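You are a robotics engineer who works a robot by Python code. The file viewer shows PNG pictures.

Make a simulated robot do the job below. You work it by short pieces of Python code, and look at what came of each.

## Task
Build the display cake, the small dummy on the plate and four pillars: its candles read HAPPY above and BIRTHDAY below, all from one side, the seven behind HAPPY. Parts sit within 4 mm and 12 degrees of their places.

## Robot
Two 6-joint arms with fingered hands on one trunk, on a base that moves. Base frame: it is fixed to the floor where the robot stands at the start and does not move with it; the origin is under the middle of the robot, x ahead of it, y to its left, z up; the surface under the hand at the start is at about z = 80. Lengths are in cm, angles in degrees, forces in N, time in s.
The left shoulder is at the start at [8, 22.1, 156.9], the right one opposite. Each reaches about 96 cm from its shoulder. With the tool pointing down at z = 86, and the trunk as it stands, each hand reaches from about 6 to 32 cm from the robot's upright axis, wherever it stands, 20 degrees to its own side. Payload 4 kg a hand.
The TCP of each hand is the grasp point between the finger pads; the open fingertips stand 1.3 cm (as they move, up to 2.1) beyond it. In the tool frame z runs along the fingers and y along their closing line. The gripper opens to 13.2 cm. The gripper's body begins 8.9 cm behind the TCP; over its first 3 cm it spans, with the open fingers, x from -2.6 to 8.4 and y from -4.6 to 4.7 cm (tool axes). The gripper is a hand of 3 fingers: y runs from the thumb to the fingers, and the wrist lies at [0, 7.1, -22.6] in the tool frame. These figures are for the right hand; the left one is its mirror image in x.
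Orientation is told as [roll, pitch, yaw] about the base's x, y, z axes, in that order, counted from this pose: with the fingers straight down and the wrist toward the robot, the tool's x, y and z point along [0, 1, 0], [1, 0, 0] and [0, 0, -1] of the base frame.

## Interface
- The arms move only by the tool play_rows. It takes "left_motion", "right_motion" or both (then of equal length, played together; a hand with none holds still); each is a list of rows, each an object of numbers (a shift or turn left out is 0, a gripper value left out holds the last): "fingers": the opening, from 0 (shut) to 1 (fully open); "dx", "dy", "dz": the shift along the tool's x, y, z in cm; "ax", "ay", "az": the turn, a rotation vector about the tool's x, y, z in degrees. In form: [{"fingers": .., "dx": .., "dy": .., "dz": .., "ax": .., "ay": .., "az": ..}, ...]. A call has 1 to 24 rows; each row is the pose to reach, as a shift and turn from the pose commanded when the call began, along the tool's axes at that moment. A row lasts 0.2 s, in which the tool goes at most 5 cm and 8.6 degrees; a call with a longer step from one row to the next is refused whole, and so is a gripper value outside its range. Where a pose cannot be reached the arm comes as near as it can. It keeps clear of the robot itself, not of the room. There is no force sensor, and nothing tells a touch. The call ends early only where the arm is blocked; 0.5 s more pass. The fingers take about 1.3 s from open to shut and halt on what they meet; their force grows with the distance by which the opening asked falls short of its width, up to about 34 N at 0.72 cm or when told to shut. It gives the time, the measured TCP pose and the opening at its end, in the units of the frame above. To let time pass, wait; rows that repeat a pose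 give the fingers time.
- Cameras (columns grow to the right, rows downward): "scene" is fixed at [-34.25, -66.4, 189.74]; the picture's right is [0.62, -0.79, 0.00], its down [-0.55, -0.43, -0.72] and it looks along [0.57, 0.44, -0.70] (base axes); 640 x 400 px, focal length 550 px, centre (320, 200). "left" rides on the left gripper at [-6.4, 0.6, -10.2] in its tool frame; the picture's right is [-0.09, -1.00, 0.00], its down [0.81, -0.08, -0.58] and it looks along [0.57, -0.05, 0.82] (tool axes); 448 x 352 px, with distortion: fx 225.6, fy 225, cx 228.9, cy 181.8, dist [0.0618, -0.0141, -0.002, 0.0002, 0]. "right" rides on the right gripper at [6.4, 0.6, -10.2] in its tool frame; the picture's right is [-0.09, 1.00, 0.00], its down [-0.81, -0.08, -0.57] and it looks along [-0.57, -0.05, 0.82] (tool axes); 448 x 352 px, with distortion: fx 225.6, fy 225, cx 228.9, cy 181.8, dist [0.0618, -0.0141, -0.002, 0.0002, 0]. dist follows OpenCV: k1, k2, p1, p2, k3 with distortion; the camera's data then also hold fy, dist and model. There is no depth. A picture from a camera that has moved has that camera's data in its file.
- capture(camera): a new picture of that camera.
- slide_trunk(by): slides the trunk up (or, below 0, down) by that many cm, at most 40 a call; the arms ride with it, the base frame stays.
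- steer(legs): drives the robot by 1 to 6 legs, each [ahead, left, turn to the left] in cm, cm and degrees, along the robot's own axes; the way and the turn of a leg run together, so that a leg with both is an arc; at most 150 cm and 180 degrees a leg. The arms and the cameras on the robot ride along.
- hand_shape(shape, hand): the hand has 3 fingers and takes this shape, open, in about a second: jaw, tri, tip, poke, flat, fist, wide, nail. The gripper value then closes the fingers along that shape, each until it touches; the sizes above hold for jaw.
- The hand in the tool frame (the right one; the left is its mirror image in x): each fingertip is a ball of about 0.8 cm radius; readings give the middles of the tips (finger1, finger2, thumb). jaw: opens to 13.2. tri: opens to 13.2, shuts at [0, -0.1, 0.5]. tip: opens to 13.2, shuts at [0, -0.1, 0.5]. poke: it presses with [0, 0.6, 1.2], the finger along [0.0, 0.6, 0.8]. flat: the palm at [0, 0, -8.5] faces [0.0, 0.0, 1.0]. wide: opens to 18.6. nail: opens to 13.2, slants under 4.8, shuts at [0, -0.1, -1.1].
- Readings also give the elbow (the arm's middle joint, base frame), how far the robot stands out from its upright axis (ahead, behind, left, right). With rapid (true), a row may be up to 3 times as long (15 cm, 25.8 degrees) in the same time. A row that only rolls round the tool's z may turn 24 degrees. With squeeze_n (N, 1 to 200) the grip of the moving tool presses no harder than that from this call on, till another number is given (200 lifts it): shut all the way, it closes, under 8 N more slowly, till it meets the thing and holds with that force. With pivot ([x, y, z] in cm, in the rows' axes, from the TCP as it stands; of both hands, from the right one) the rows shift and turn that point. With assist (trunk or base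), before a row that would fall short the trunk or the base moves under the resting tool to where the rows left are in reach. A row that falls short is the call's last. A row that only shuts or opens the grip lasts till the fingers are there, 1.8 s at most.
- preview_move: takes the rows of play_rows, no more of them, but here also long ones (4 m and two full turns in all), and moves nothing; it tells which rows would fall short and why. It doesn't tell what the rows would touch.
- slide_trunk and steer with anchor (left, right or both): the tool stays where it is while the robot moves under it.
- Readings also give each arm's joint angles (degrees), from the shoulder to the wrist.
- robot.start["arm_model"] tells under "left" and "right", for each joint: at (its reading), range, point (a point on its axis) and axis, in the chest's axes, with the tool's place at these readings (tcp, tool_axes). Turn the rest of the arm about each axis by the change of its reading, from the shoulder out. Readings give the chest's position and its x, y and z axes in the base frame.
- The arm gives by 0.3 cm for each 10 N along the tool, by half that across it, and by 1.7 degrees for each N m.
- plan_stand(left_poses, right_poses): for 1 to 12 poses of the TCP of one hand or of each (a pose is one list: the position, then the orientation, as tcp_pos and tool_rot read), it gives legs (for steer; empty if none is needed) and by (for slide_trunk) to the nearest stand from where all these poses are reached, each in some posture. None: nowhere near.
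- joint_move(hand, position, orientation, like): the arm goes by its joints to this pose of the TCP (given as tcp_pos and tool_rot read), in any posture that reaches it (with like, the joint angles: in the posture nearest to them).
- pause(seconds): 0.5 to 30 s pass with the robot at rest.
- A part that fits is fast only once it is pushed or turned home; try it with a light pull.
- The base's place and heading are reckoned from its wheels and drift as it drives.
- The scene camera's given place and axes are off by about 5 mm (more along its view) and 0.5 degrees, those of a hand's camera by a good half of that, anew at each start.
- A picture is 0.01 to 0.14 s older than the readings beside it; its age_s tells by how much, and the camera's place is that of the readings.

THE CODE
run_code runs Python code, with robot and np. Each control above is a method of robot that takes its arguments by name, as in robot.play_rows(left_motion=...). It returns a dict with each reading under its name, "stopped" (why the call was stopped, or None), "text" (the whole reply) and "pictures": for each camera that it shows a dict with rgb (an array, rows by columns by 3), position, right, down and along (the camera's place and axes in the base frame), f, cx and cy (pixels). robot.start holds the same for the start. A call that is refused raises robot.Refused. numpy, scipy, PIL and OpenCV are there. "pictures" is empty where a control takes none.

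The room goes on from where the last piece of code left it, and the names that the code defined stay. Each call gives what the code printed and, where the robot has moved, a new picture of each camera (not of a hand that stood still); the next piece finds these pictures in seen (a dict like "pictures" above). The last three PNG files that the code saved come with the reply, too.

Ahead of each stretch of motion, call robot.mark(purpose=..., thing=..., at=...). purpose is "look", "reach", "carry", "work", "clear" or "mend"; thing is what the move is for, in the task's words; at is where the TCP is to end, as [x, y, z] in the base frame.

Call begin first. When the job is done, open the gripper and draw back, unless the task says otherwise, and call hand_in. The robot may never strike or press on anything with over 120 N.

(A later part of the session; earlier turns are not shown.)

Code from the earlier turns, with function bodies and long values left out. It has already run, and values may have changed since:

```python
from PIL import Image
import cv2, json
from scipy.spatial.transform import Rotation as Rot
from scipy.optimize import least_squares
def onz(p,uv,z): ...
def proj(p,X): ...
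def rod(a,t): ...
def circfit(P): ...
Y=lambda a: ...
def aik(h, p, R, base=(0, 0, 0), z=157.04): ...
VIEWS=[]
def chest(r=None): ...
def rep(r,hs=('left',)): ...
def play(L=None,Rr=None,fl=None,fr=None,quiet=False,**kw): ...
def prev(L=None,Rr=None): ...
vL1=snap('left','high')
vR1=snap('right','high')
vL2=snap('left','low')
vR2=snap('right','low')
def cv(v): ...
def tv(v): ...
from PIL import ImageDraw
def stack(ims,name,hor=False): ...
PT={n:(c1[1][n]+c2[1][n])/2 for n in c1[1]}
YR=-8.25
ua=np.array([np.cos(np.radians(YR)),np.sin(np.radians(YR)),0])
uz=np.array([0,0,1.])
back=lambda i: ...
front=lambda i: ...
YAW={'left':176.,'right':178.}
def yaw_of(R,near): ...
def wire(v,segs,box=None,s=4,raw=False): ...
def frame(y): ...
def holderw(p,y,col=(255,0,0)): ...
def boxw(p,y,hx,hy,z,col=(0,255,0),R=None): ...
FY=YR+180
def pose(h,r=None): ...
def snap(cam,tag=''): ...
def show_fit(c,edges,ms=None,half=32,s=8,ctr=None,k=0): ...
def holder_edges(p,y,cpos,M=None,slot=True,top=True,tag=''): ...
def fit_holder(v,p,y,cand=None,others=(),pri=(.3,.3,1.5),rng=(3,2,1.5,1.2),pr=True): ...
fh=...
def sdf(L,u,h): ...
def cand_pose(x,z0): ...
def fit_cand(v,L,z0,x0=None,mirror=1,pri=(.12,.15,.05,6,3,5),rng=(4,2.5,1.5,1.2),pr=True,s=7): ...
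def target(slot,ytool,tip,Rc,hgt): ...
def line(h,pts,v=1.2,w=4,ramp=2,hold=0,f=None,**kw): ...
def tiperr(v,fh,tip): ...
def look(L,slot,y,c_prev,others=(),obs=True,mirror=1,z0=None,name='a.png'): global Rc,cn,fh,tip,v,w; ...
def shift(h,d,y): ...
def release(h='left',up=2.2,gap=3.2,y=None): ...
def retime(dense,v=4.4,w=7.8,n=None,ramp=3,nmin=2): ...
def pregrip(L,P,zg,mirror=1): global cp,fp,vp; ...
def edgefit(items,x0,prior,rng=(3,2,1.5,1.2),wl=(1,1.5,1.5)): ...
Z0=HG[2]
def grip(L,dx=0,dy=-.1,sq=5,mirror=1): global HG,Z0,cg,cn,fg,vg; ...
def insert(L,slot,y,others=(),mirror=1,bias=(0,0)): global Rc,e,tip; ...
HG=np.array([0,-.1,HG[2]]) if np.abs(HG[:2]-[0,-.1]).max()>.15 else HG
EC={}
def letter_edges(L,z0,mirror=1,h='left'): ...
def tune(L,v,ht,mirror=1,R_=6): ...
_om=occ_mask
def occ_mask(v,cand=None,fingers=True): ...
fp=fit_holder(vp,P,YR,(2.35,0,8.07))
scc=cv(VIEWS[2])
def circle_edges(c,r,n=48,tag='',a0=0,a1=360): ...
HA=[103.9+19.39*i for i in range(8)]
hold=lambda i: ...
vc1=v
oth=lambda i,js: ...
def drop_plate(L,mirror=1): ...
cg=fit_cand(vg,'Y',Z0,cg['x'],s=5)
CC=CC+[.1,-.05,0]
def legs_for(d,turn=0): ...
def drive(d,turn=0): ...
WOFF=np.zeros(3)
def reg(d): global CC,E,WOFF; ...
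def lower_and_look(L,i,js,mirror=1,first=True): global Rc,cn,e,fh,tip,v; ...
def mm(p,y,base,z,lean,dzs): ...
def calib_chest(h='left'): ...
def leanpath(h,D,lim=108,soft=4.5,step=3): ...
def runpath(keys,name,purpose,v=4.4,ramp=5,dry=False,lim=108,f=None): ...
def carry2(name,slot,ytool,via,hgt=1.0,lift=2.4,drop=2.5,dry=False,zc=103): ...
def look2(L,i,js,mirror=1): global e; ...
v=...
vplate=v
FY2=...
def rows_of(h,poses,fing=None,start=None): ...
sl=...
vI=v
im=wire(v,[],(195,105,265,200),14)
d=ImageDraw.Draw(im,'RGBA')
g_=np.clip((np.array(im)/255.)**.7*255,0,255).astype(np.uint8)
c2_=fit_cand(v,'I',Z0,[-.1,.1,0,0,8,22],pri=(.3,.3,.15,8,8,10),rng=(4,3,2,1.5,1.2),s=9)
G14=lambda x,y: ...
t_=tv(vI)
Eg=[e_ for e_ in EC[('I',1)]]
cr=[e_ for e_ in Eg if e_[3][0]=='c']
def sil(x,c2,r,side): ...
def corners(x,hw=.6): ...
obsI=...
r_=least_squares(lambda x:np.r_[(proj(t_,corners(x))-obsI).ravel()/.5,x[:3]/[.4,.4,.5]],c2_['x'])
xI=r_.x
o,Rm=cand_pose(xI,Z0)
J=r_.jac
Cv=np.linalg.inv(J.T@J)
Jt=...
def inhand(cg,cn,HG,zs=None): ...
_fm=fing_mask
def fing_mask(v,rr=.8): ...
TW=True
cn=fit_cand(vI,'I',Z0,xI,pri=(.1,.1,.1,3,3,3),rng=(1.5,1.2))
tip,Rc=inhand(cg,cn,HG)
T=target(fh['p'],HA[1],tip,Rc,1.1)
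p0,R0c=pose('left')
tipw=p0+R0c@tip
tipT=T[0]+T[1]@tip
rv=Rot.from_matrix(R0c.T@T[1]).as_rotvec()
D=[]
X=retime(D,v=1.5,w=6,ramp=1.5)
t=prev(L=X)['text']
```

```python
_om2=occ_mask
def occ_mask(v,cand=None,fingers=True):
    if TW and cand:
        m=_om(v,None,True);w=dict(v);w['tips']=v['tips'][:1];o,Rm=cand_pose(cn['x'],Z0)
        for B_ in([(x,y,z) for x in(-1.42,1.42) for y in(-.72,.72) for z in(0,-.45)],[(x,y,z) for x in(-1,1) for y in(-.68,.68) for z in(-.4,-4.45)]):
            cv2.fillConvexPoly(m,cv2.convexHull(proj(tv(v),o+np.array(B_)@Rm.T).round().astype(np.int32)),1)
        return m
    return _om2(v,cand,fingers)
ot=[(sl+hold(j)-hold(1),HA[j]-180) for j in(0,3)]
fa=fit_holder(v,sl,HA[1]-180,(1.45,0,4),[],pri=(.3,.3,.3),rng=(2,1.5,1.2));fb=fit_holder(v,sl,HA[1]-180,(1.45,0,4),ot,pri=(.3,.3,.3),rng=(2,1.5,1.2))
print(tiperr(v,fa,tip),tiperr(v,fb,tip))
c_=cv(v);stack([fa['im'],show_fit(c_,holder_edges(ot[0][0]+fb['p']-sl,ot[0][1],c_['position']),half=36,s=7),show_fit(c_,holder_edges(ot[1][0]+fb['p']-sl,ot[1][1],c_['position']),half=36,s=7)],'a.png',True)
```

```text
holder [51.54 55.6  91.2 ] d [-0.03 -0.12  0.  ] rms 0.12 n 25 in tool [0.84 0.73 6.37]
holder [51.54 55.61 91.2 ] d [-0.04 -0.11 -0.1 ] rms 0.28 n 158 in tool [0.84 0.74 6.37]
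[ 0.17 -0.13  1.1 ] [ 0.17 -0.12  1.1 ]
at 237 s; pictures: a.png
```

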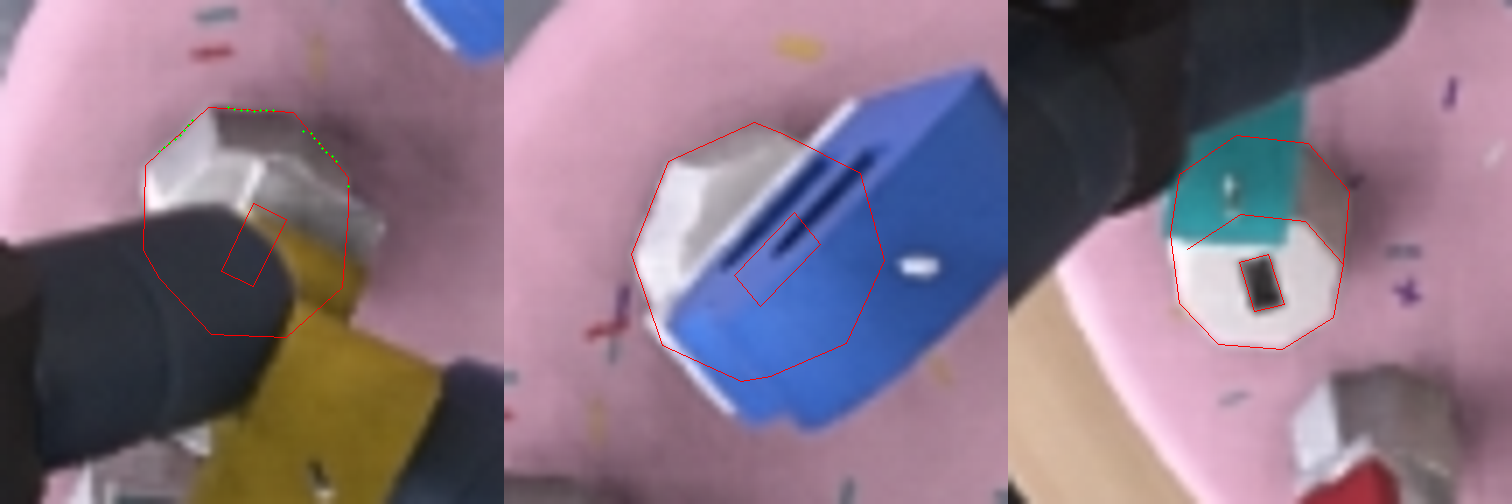

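```python
y=HA[1]-180;e=tiperr(v,fb,tip)
line('left',[shift('left',[-e[0]-.02,-e[1]+.04,-(e[2]-.4)],y)],v=.6,ramp=1)
e=look('I',sl,y,cn,ot,obs=False)
```

```text
t238.0 stop=None trunk 149.8 | l [51.68, 55.1, 97.02] [-11.5, 4.7, 144.6] gap 0.51 q [73, 24, 0, 75, 45, -89, 87]
holder [51.57 55.7  91.2 ] d [-0.01 -0.02 -0.2 ] rms 0.27 n 153 in tool [0.76 0.85 5.67]
candle [-0.44  0.21 -0.5  -4.06 13.91 23.29] rms 0.20 n 88 plate [0.42 0.67 3.74] tip [0.77 0.85 5.29]
tip [0.73 0.85 5.24] tip-slot (right,away,up) [ 0.06 -0.01  0.42] lean [-1.46  1.58  1.25]
at 238 s; pictures: scene, left, a.png
```

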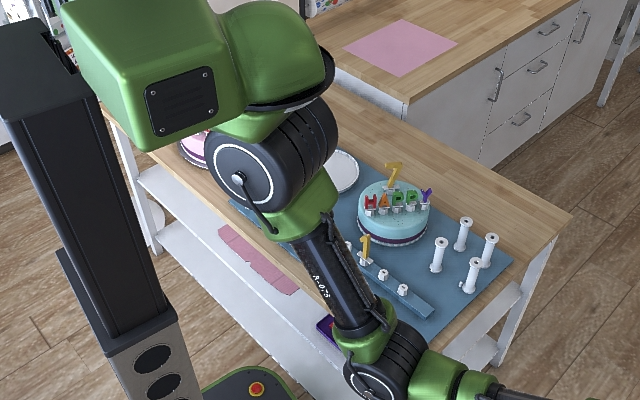

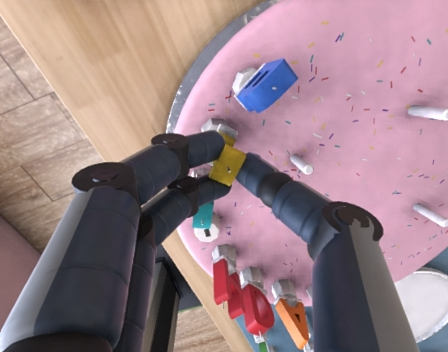

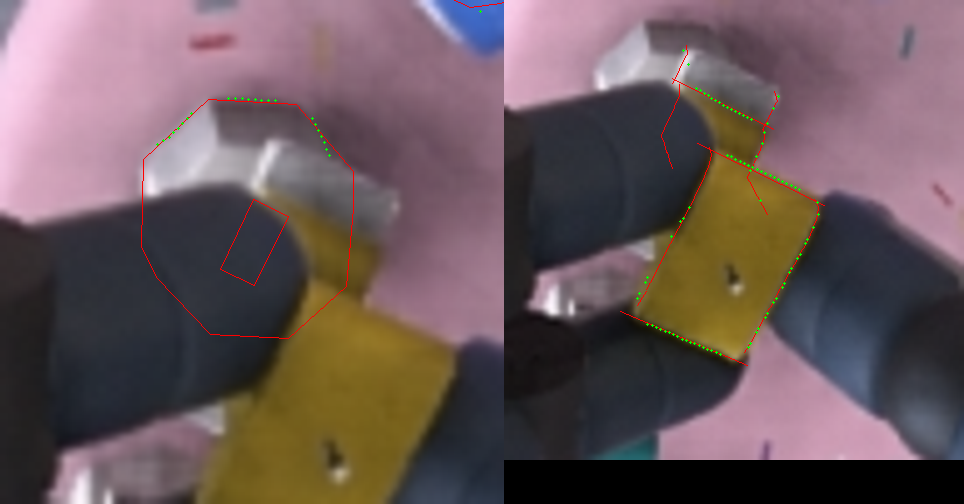

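```python
good=insert('I',sl,y,ot,bias=(.01,-.01))
```

```text
e [ 0.07 -0.02  0.42]
t239.7 stop=None trunk 149.8 | l [51.8, 55.15, 96.13] [-11.6, 4.7, 144.5] gap 0.51 q [73, 24, 0, 73, 45, -88, 86]
holder [51.55 55.66 91.2 ] d [-0.03 -0.06 -0.01] rms 0.28 n 141 in tool [0.66 0.89 4.8 ]
candle [-0.45  0.2  -0.52 -5.91 13.69 23.09] rms 0.20 n 90 plate [0.37 0.77 3.72] tip [0.7  1.01 5.27]
tip [0.66 1.01 5.22] tip-slot (right,away,up) [-0.04 -0.11 -0.42] lean [-3.21  1.67  1.04]
seat [ 0.1  -0.19 -1.11]
t240.9 stop=None trunk 149.7 | l [51.6, 55.26, 95.23] [-11.6, 4.8, 144.7] gap 0.51 q [73, 24, 0, 72, 45, -87, 85]
holder [51.53 55.71 91.2 ] d [-0.04 -0.01 -0.16] rms 0.28 n 140 in tool [0.45 0.6  3.96]
candle [-0.37  0.18 -0.54 -3.45 12.14 22.35] rms 0.19 n 92 plate [0.39 0.57 3.74] tip [0.7  0.73 5.3 ]
tip [0.66 0.73 5.25] tip-slot (right,away,up) [-0.05 -0.04 -1.31] lean [-1.   -0.4   0.21]
SEATED
at 241 s; pictures: scene, left, b.png
```

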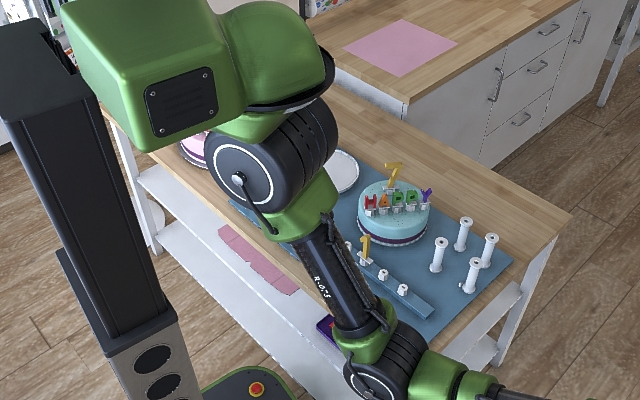

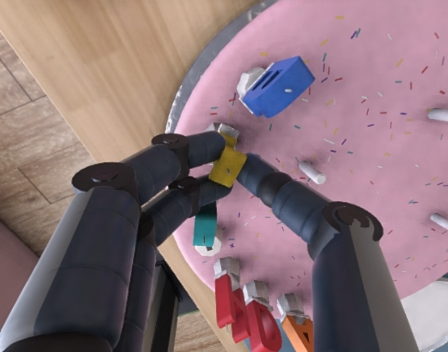

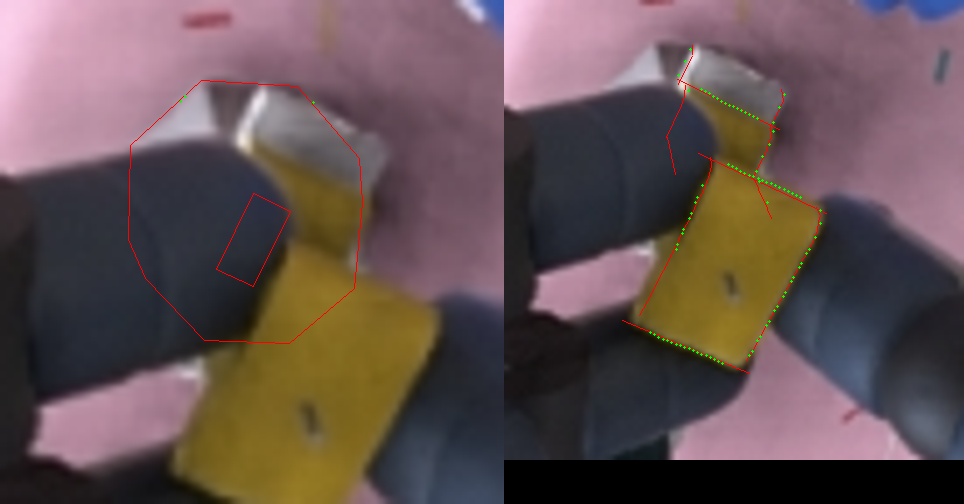

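```python
robot.mark(purpose='clear',thing='candle I',at=list(hold(1)+12*uz));release(gap=3.4);TW=False
v=snap('left','I released');f_=fit_holder(v,sl,HA[1]-180,None,ot,pri=(.2,.2,.3),rng=(2,1.5,1.2))
r_,a_=frame(HA[1]-180);sg=boxw(f_['p'],HA[1]-180,1.35,.65,.4)+boxw(f_['p'],HA[1]-180,.8,.6,4.35,(0,255,255))
i1=wire(v,sg,(180,90,280,200),6)
# plate rim from several views
def woff(v): return v.get('woff',np.zeros(3))
pv=[vL1,vL2,vR1,VIEWS[2],[x for x in VIEWS if x['tag']=='rack'][0],vplate,[x for x in VIEWS if x['tag']=='cake D'][0],VIEWS[3]]
items=[(cv(x),occ_mask(x) if x['cam']!='scene' else None,(lambda x_,o=woff(x):circle_edges(np.array([x_[0],x_[1],x_[2]])+o,x_[3],72))) for x in pv]
xp,e_,ms=edgefit(items,[62.25,9.5,82.2,10.2],np.array([.5,.5,1,.3]),rng=(3,2,1.5,1.2));print(xp,e_)
ims=[show_fit(it[0],it[2](xp),None,half=h_,s=s_) for it,h_,s_ in zip([items[i] for i in(4,6,2,3)],(80,62,40,40),(4,5,8,8))]
stack([stack(ims[:2],'a.png',True),stack(ims[2:],'a.png',True)],'a.png');i1.save('b.png')
```

```text
holder [51.45 55.68 91.2 ] d [-0.13 -0.04 -0.15] rms 0.31 n 208 in tool [0.38 0.62 3.77]
[62.04  9.35 82.55 10.27] 0.2440795154980406
at 242 s; pictures: scene, left, a.png, b.png
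```

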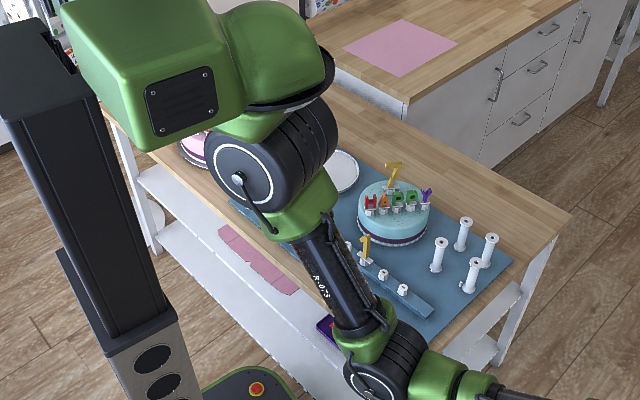

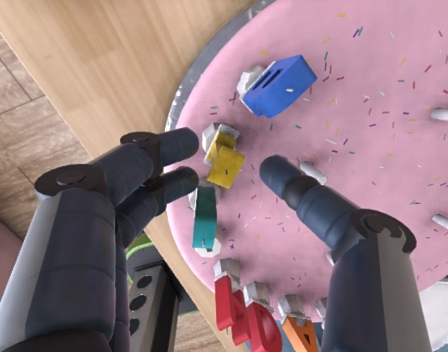

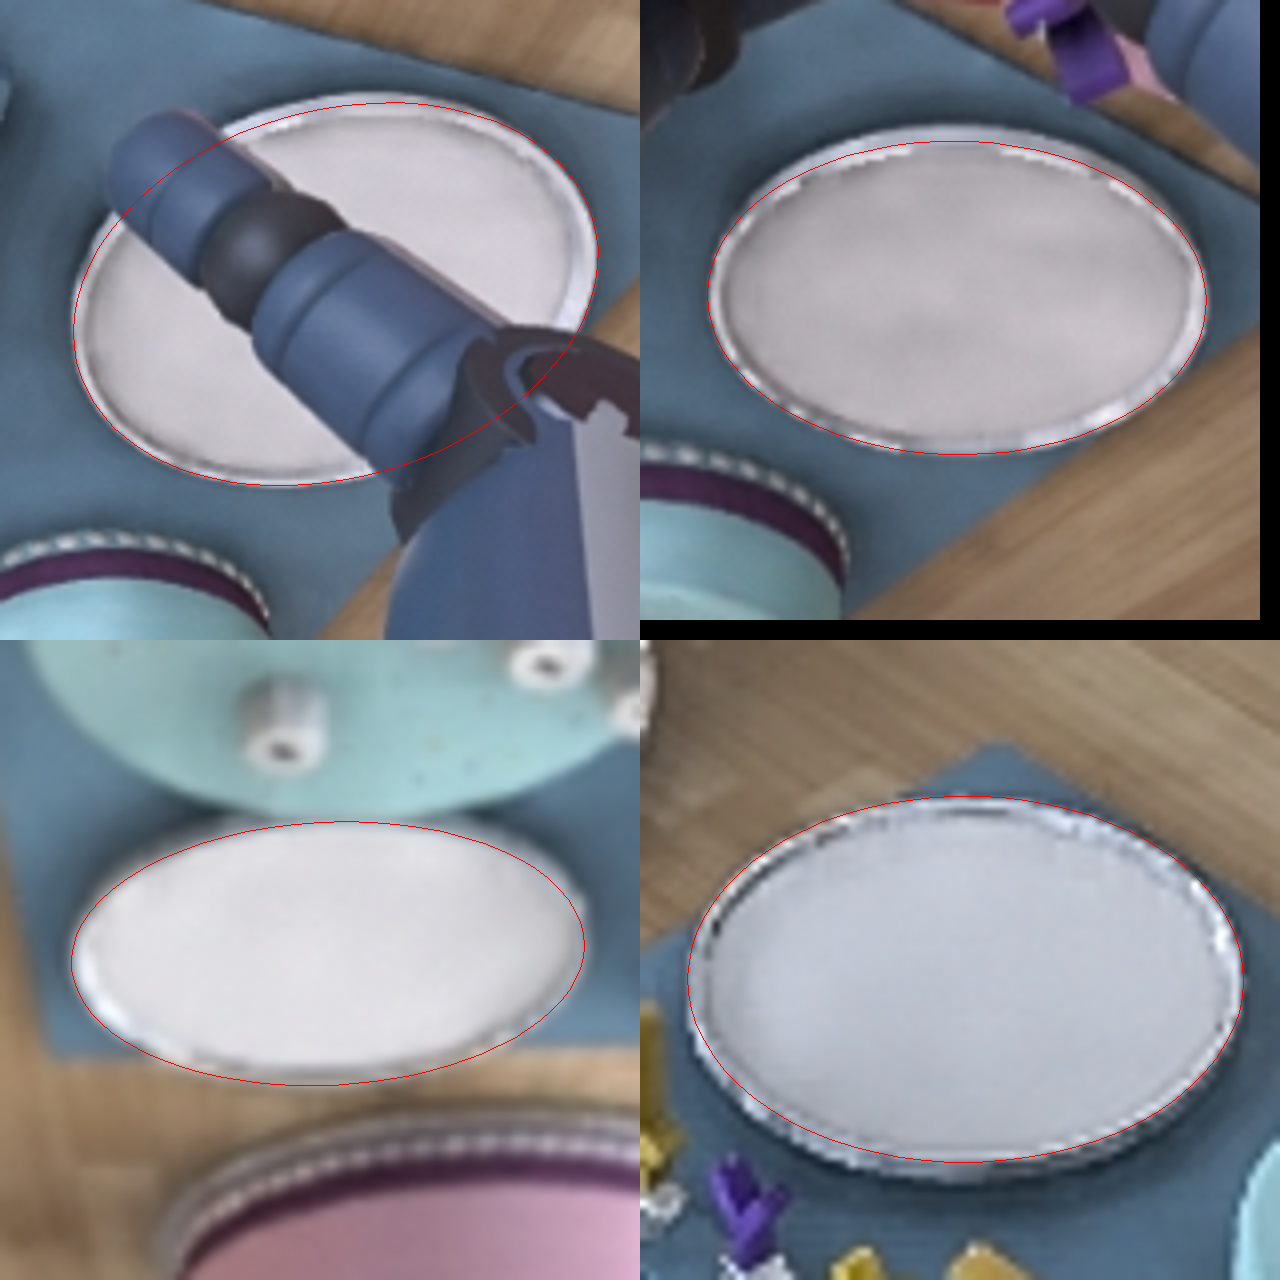

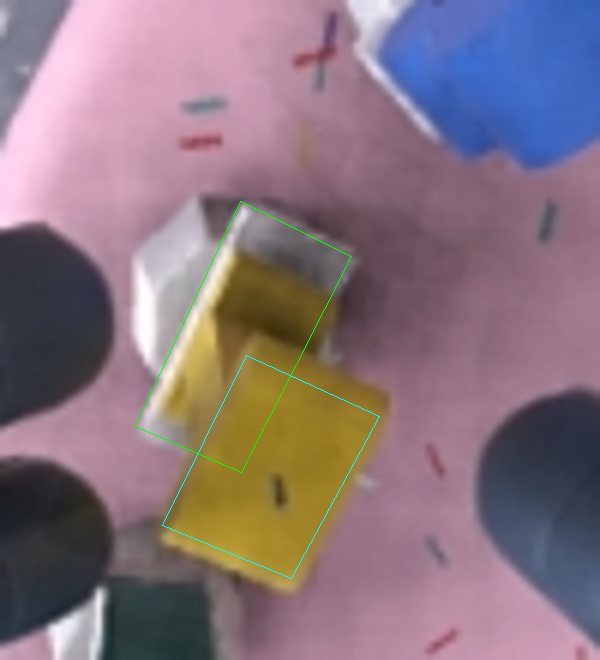

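```python
def bpt(b,base): return np.r_[np.array(base[:2])+rod([0,0,1],base[2])[:2,:2]@b[:2],b[2]]
ob=[((0,0,0),(226,373)),((0.05,1.05,-16),(240.5,373)),((2.1,17.2,-16.1),(210,339)),((1.15,32.8,-16.3),(178,318))]
r_=least_squares(lambda b:np.ravel([proj(scc,bpt(b,bs))[0]-uv for bs,uv in ob]),[15,12,25]);print('estop',r_.x,r_.fun.round(1))
zb=r_.x[2]-2;bs=(1.15,32.8,-16.3)
for uv in[(165,299),(185,301),(205,318),(232,352),(243,375),(239,398),(130,320),(72,375)]:
    print((rod([0,0,1],-bs[2])@(onz(scc,uv,zb)-[bs[0],bs[1],0]))[:2],end=' ')
print();print('stand',circfit([onz(scc,u,1.5) for u in[(78,232),(85,215),(100,203),(120,197),(88,248),(110,257),(135,255),(150,248)]])[:2])
print('table corners',onz(scc,(97,103),80),onz(scc,(413,378),80),'leg foot',onz(scc,(158,253),0))
vr=[x for x in VIEWS if x['cam']=='right'];w=snap('right');print('right leg foot',onz(cv(w),(306,152),0)-WOFF)
# pegs
pegs0=[np.array(p) for p in[(54.6,40.2,0),(56.0,50.1,0),(64.6,38.75,0),(66.0,48.7,0)]]
vs=[vc1,[x for x in VIEWS if x['tag']=='cake D'][0],[x for x in VIEWS if x['tag']=='cake H'][0]]
ims=[]
for x in vs:
    sg=[]
    for p in pegs0:
        for z in(89.5,92.75): sg.append((np.array([e_[0] for e_ in circle_edges(p+z*uz+woff(x),.38,16)]),(255,0,0)))
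    ims.append(wire(x,sg,(280,20,448,220),3))
stack(ims,'a.png',True)
sg=[]
for n_ in('p1','p2','p3','p4'):
    for r1,z in((1.5,0),(.5,0),(1.5,-10.1),(.95,-5)): sg.append((np.array([e_[0] for e_ in circle_edges(PT[n_]+z*uz,r1,24)]),(255,0,0)))
wire(vR2,sg,(160,0,360,170),6).save('b.png')
```

```text
estop [14.93 12.68 26.29] [ 0.1 -0.5 -0.  -0.9  0.3  1.4 -0.6  0.1]
[15.02 24.28] [20.56 19.22] [23.15  8.46] [24.38 -8.91] [ 23.23 -18.34] [ 18.31 -24.43] [ 1.25 23.14] [-22.05  14.07] 
stand (array([ 46.84, 116.14]), np.float64(20.71040380997145))
table corners [43.12 95.33 80.  ] [ 22.36 -45.66  80.  ] leg foot [45.39 91.17 -0.  ]
right leg foot [ 26.46 -42.98   0.  ]
at 242 s; pictures: a.png, b.png
```

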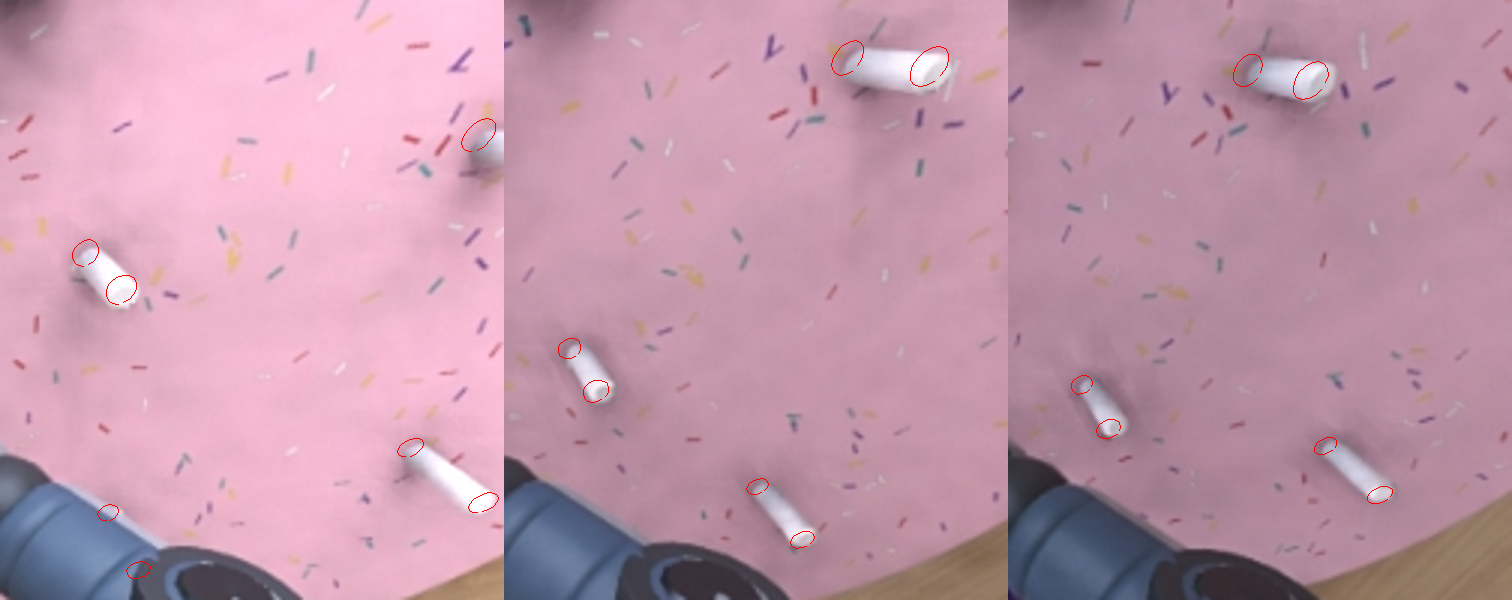

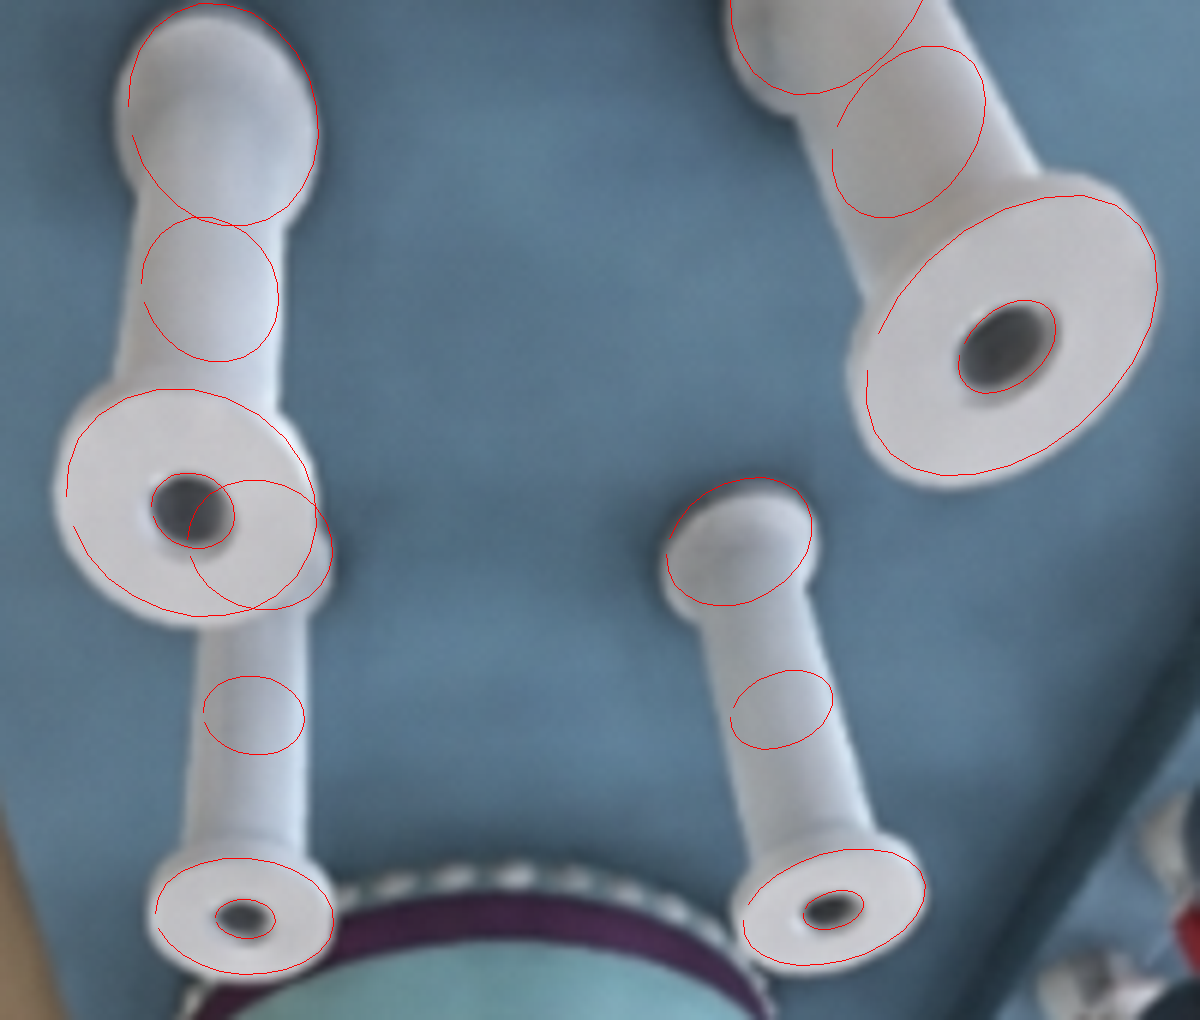

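```python
def cyl_edges(p0,p1,r,cpos,tag='',w=1,n=3):
    ax=(p1-p0)/np.linalg.norm(p1-p0);d=cpos-p0;d-=ax*(d@ax);L_=np.linalg.norm(d);d/=L_;s=np.cross(ax,d);Eg=[]
    for sg in(-1,1):
        o=r*(d*r/L_+sg*s*np.sqrt(1-(r/L_)**2))
        for k in range(n): Eg.append((p0+(p1-p0)*k/n+o,p0+(p1-p0)*(k+1)/n+o,w,'l%d%d'%(sg,k)+tag))
    return Eg
def arc_edges(c,ax,r,cpos,part='all',tag='',w=1,n=16,lim=80):
    d=cpos-c;d=d-ax*(d@ax);d/=np.linalg.norm(d);s=np.cross(ax,d)
    t=np.radians({'all':np.linspace(0,360,n+1),'near':np.linspace(-lim,lim,n//2+1),'far':np.linspace(180-lim,180+lim,n//2+1)}[part])
    Pp=c+r*(np.cos(t)[:,None]*d+np.sin(t)[:,None]*s);return [(Pp[i],Pp[i+1],w,'a%d'%i+tag) for i in range(len(t)-1)]
def peg_edges(p,cpos,r=.41,ztop=93.,tag=''):
    b=np.r_[p[:2],89.5];t=np.r_[p[:2],ztop]
    return cyl_edges(b+.6*uz,t-.2*uz,r,cpos,tag)+arc_edges(t,uz,r-.04,cpos,'far',tag,n=8)
def pegs_at(x): return [np.r_[x[:2],0]+rod([0,0,1],x[2])@np.array([a*x[3]/2,b*x[3]/2,0]) for a,b in((-1,-1),(-1,1),(1,-1),(1,1))]
vB=[x for x in VIEWS if x['tag']=='ins B'][0];vRr=[x for x in VIEWS if x['tag']=='ins R'][0]
vs=[vc1,vs[1],vs[2],vplate,vRr,vB];vc1['woff']=np.array([-.07,.06,0])
items=[]
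for x in vs:
    c_=cv(x);items.append((c_,occ_mask(x,(1.45,-2.5,4)),(lambda q,c_=c_,o=woff(x):sum([peg_edges(p+o,c_['position'],q[4],q[5],'p%d'%k) for k,p in enumerate(pegs_at(q))],[]))))
xg,e_,ms=edgefit(items,[60.3,44.4,-8.25,10,.41,93.],np.array([.3,.3,1,.2,.05,.4]),rng=(3,2,1.5,1.2));print(xg.round(3),e_,len(ms),'rel cake',xg[:2]-(CC-WOFF)[:2])
def pil_edges(top,ax,cpos,M,tag='',bottom=True):
    # ax: unit vector from the top down
    b=top+ax*M['L']
    Eg=arc_edges(top,ax,M['Rf'],cpos,'far',tag+'t',n=24,lim=85)+arc_edges(top+ax*M['T'],ax,M['Rf'],cpos,'near',tag+'u',n=24,lim=85,w=.7)+cyl_edges(top+ax*1.6,b-ax*1.2,M['Rs'],cpos,tag+'s',n=6)
    if bottom: Eg+=arc_edges(b,ax,M['Rf'],cpos,'near',tag+'b',n=24,lim=85,w=1.5)
    return Eg
items=[]
for x,ns in((vR2,('p1','p3','p4')),(vR1,('p1','p2')),(VIEWS[4],('p3','p4'))):
    c_=cv(x);items.append((c_,None,(lambda q,c_=c_,ns=ns:sum([pil_edges(PT[n_]+q[4]*uz,-uz,c_['position'],dict(Rf=q[0],Rs=q[1],T=q[2],L=q[3]),n_) for n_ in ns],[]))))
xq,e_,ms=edgefit(items,[1.6,1.08,.35,10,0],np.array([.1,.1,.2,.3,.2]),rng=(2,1.5,1.2));print(xq.round(3),e_)
PM=dict(Rf=xq[0],Rs=xq[1],T=xq[2],L=xq[3])
def elb(q):
    r=37.7*np.cos(np.radians(84.2-q[1]));return np.array([7.4+r*np.cos(np.radians(q[0])),22.1+r*np.sin(np.radians(q[0]))]).round(0)
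PG=[p+WOFF for p in pegs_at(xg)]
for base in[(1.5,-13,-3),(1,-13,-6),(1,-14,-8),(0,-12,-8)]:
  for z in(138,141):
    q=aik('left',front(0)+4.5*uz,Y(FY),base,z+.4);s='T %s %s | %s'%(q.round(0),elb(q),mm(hold(3)+4.5*uz,HA[3],base,z,0,(0,7)))
    sh=np.array(base[:2])+rod([0,0,1],base[2])[:2,:2]@[8.05,22.08]
    for p in[PT['p3']-2.7*uz,PT['p2']-2.7*uz,PG[3]+97*uz]:
        hd=np.degrees(np.arctan2(*(p[:2]-sh)[::-1]));s+=' | '+mm(p,hd+180-17,base,z,0,(0,8))
    print(base,z,s)
```

```text
[60.57 44.43 -8.26  9.99  0.38 92.57] 0.24964775238586306 268 rel cake [ 1.92 -0.29]
[1.61 1.13 0.33 9.55 0.05] 0.306074116288655
(1.5, -13, -3) 138 T [  30.  -22.  130.  -22.   75. -146.] [-2. 17.] |  92/108/-119 |  35/ 62/-154 |  57/ 69/-157 |  64/ 79/-160
(1.5, -13, -3) 141 T [  30.  -23.  126.  -23.   70. -144.] [-2. 17.] |  89/105/-116 |      -      |  51/ 65/-155 |  61/ 75/-159
(1, -13, -6) 138 T [  35.  -22.  131.  -23.   76. -144.] [-1. 16.] |  92/109/-118 |  40/ 64/-155 |  60/ 70/-157 |  65/ 79/-160
(1, -13, -6) 141 T [  35.  -23.  126.  -24.   71. -142.] [-2. 16.] |  89/105/-116 |  30/ 59/-152 |  54/ 66/-156 |  61/ 76/-159
(1, -14, -8) 138 T [  41.  -22.  131.  -25.   77. -140.] [-1. 15.] |  90/109/-117 |  48/ 66/-156 |  65/ 72/-158 |  64/ 79/-160
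(1, -14, -8) 141 T [  41.  -23.  126.  -26.   73. -138.] [-1. 15.] |  87/106/-114 |  41/ 62/-154 |  59/ 68/-156 |  61/ 75/-159
(0, -12, -8) 138 T [  35.  -23.  131.  -22.   75. -145.] [-2. 16.] |  92/109/-119 |  36/ 62/-154 |  57/ 70/-157 |  65/ 80/-160
(0, -12, -8) 141 T [  35.  -23.  126.  -23.   70. -143.] [-2. 16.] |  89/105/-116 |  23/ 58/-150 |  52/ 65/-155 |  62/ 76/-159
at 242 s; pictures: none, as the robot has not moved
```

```python
PGrel=[p-np.r_[(CC-WOFF)[:2],0] for p in pegs_at(xg)]
def base_now():
    c,Rc_=chest();th=np.degrees(np.arctan2(Rc_[1,0],Rc_[0,0]));return np.r_[c[:2]-rod([0,0,1],th)[:2,:2]@[.64,0],th]
def arc_leg(goal):
    b=base_now();th=goal[2]-b[2];d=rod([0,0,1],-b[2])[:2,:2]@(np.array(goal[:2])-b[:2]);t=np.radians(th)
    if abs(t)>1e-3:
        V=np.array([[np.sin(t),-(1-np.cos(t))],[1-np.cos(t),np.sin(t)]])/t;d=np.linalg.solve(V,d)
    return [round(float(d[0]),2),round(float(d[1]),2),round(float(th),2)]
def goto_base(goal,**kw):
    r=robot.steer(legs=[arc_leg(goal)],**kw);rep(r,('left','right'));print('base',base_now().round(2),'goal',goal);return r
def before(p,goal,dz=0):
    b=base_now();l=rod([0,0,1],-goal[2])@(np.array(p)-[goal[0],goal[1],0]);return rod([0,0,1],b[2])@l+[b[0],b[1],-dz],b[2]-goal[2]
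goal=(1.5,-14,-1);dz=-12.5
pb,dy=before(front(0)+[6,4,18],goal,dz);print(pb,dy)
p0,_=pose('left');YAW['left']=145+360;y0=yaw_of(pose('left')[1],YAW['left'])
if runpath([(p0+3*uz,y0,-12.3,2.5),(p0+8*uz,y0,-8,1),([52,40,110],FY2-20),(pb,FY2+dy-6)],'candle T','reach',ramp=3.5):
    goto_base(goal);r=robot.slide_trunk(by=dz);rep(r,('left','right'));YAW['left']=FY2
    v=snap('left','after drive');sg=[]
    for i in range(4): sg+=holderw(back(i),YR)+holderw(front(i),YR)
    wire(v,sg,None,2).save('a.png')
```

```text
[ 49.19  17.05 112.84] -15.044554763790277
t246.3 stop=None trunk 149.7 | l [49.32, 17.16, 112.84] [-0.1, 0.1, 150.8] gap 3.46 q [32, 3, 0, 135, 28, -105, 151]
t250.6 stop=stopped in leg 1: the robot was blocked (the scanner: something stands in the base's way); the commanded pose is now the measured one trunk 149.7 | l [45.29, 21.75, 112.83] [-0.1, 0.2, 163.3] gap 3.46 q [32, 3, 0, 135, 28, -105, 151] | r [30.38, -90.03, 104.39] [7.0, 4.2, 138.8] gap 13.17 q [66, 22, 0, 92, 15, -71, 150]
t: 250.6
left_tcp_pos: [45.29, 21.75, 112.83]
left_tool_rot: [-0.1, 0.2, 163.3]
left_finger_gap: 3.46
left_shape: jaw
left_fingertips: [[-1.18, 2.34, 0.51], [1.15, 2.49, 0.54], [0.0, -2.48, 0.41]]
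left_joint angles: [31.8, 3.1, 0.0, 135.1, 28.2, -105.3, 150.7]
left_elbow: [15.7, 11.51, 112.36]
right_tcp_pos: [30.38, -90.03, 104.39]
right_tool_rot: [7.0, 4.2, 138.8]
right_finger_gap: 13.17
right_shape: jaw
right_fingertips: [[1.28, 7.44, 0.48], [-1.2, 7.4, 0.51], [0.07, -7.54, 0.39]]
right_joint angles: [65.9, 21.8, 0.0, 91.6, 15.3, -71.1, 150.1]
right_elbow: [13.97, -51.27, 116.37]
trunk trave
base [  0.91 -12.67  -3.56] goal (1.5, -14, -1)
t252.9 stop=None trunk 137.3 | l [45.27, 21.85, 100.46] [-0.1, 0.2, 163.3] gap 3.46 q [32, 3, 0, 135, 28, -105, 151] | r [30.35, -90.09, 92.04] [7.0, 4.3, 138.8] gap 13.17 q [66, 22, 0, 92, 15, -71, 150]
at 253 s; pictures: scene, right, left, a.png
```

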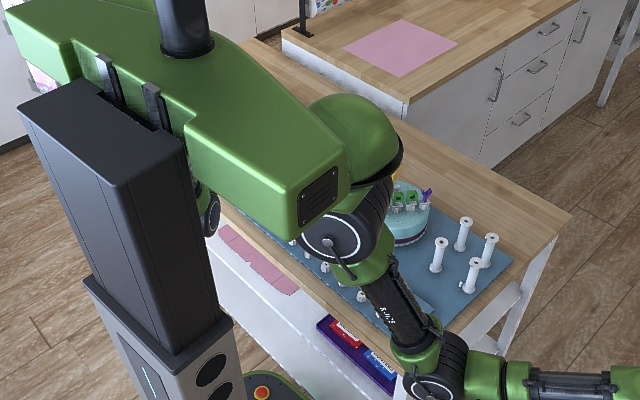

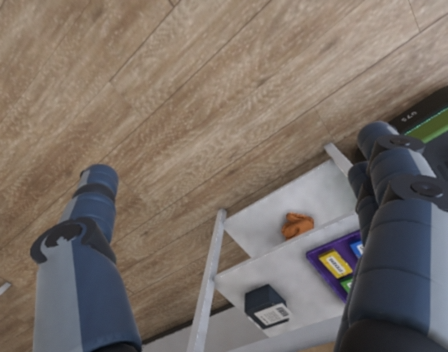

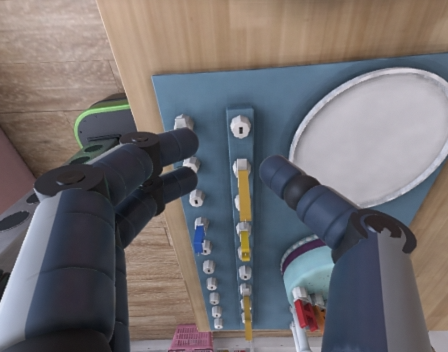

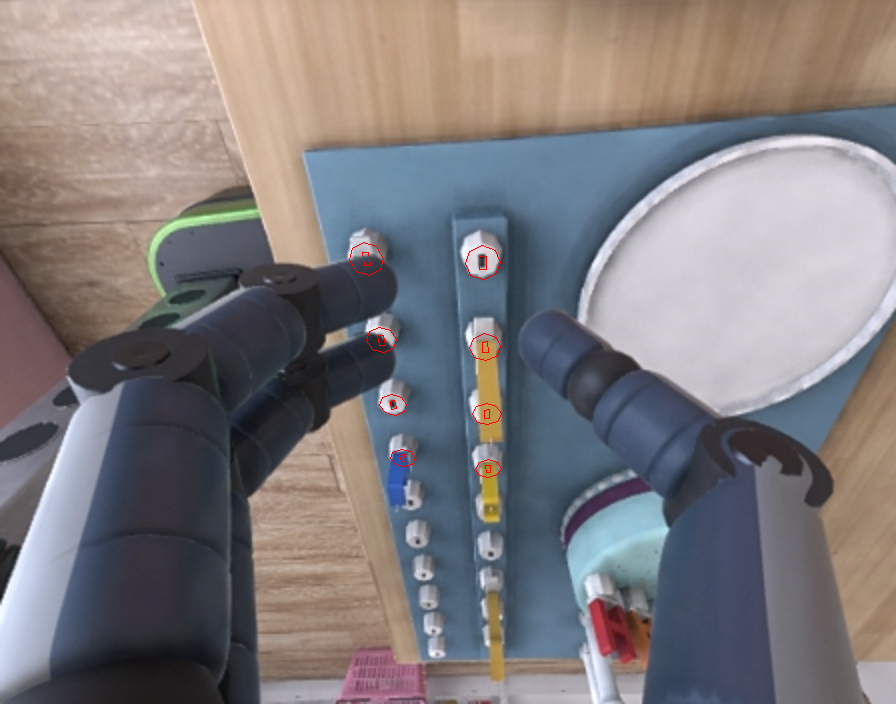

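```python
f_=fit_holder(v,back(0),YR,None,[(front(2),YR),(back(5),YR),(front(5),YR),(front(6),YR),(front(7),YR)],pri=(.4,.4,.4),rng=(3,2,1.5,1.2));reg(f_['p']-back(0));v['woff']=WOFF.copy();vplate2=v
P=front(0);ZG=4.52;G=P+ZG*uz-.15*ua
if runpath([(G+[2,2,12],FY2),(G+7*uz,FY2),(G+3.5*uz,FY2),(G,FY2)],'candle T','reach',ramp=3.5,v=3.5):
    pregrip('T',P,ZG);tune('T',vp,fp['t']);drop_plate('T')
```

```text
holder [45.69 17.19 83.94] d [-0.07  0.19  0.12] rms 0.18 n 223 in tool [ 4.28 -1.75 16.48]
map offset [-0.14  0.46  0.  ]
t255.1 stop=None trunk 137.3 | l [38.25, 18.32, 86.8] [0.0, 0.0, 171.8] gap 3.46 q [30, -22, 0, 132, 22, -77, 146]
holder [38.29 18.3  82.34] d [0.02 0.03 0.23] rms 0.15 n 47 in tool [-0.05 -0.1   4.38]
candle [ 0.02 -0.1   0.    0.55 -0.05  0.45] rms 0.22 n 93 plate [ 0.02 -0.14  4.38] tip [ 0.02 -0.16  5.98]
 edge u-1.35 h0.04 du 0.04 g 14.9; edge u-0.35 h0.43 du 0.07 g 24.3; edge u-1.29 h3.96 du -0.08 g 16.1; edge u1.19 h4.30 du 0.06 g 31.9;
at 255 s; pictures: scene, left, a.png
```

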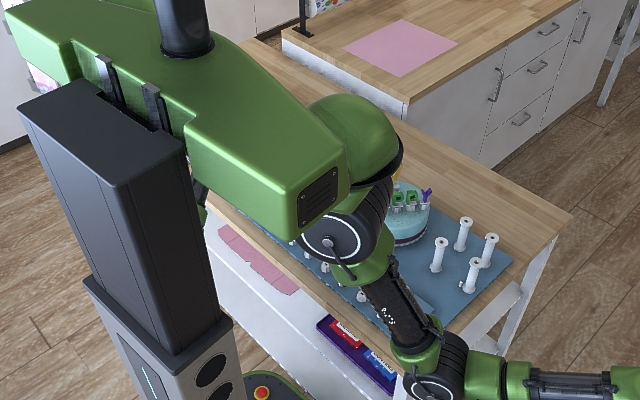

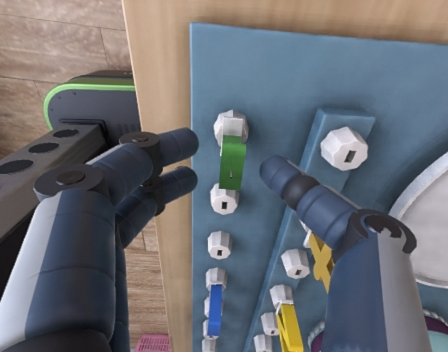

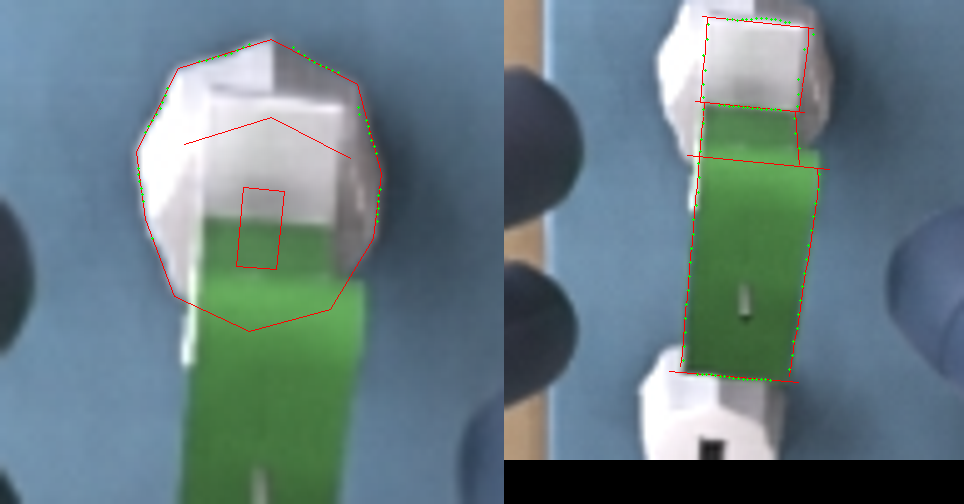

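```python
ZG=4.56
if grip('T',dy=-.08):
    if carry2('candle T',hold(3),HA[3]+360,[([41,30,104.5],FY2-3),([43,45,105.5],HA[3]+360)],zc=105,drop=2.2,hgt=1.3):
        sl,ot=look2('T',3,[])
```

```text
t257.2 stop=None trunk 137.3 | l [38.12, 18.36, 86.94] [-0.1, 0.0, 171.8] gap 0.93 q [30, -22, 0, 132, 22, -77, 146]
holder [38.32 18.3  82.34] d [0.03 0.01 0.25] rms 0.14 n 39 in tool [ 0.02 -0.15  4.6 ]
candle [ 0.08 -0.05 -0.02  1.68 -0.75  3.36] rms 0.17 n 83 plate [ 0.03 -0.17  4.57] tip [ 0.01 -0.22  6.17]
[[-1.22, 1.21, 0.42], [1.18, 1.32, 0.49], [0.04, -1.34, 0.43]]
t261.4 stop=None trunk 137.2 | l [46.46, 49.15, 98.48] [0.2, -1.9, 164.5] gap 0.91 q [58, 28, 0, 96, 37, -105, 126]
first [-0.11 -0.07  0.  ]
holder [46.2  49.07 91.2 ] d [-0.    0.   -0.09] rms 0.16 n 53 in tool [ 0.1  -0.04  7.31]
candle [ 0.07 -0.09 -0.03  0.41  0.11  4.78] rms 0.18 n 79 plate [ 0.08 -0.12  4.56] tip [ 0.08 -0.13  6.16]
tip [ 0.09 -0.12  6.14] tip-slot (right,away,up) [-0.01  0.11  1.16] lean [-1.4   1.15  0.9 ]
at 261 s; pictures: scene, left, b.png, a.png
```

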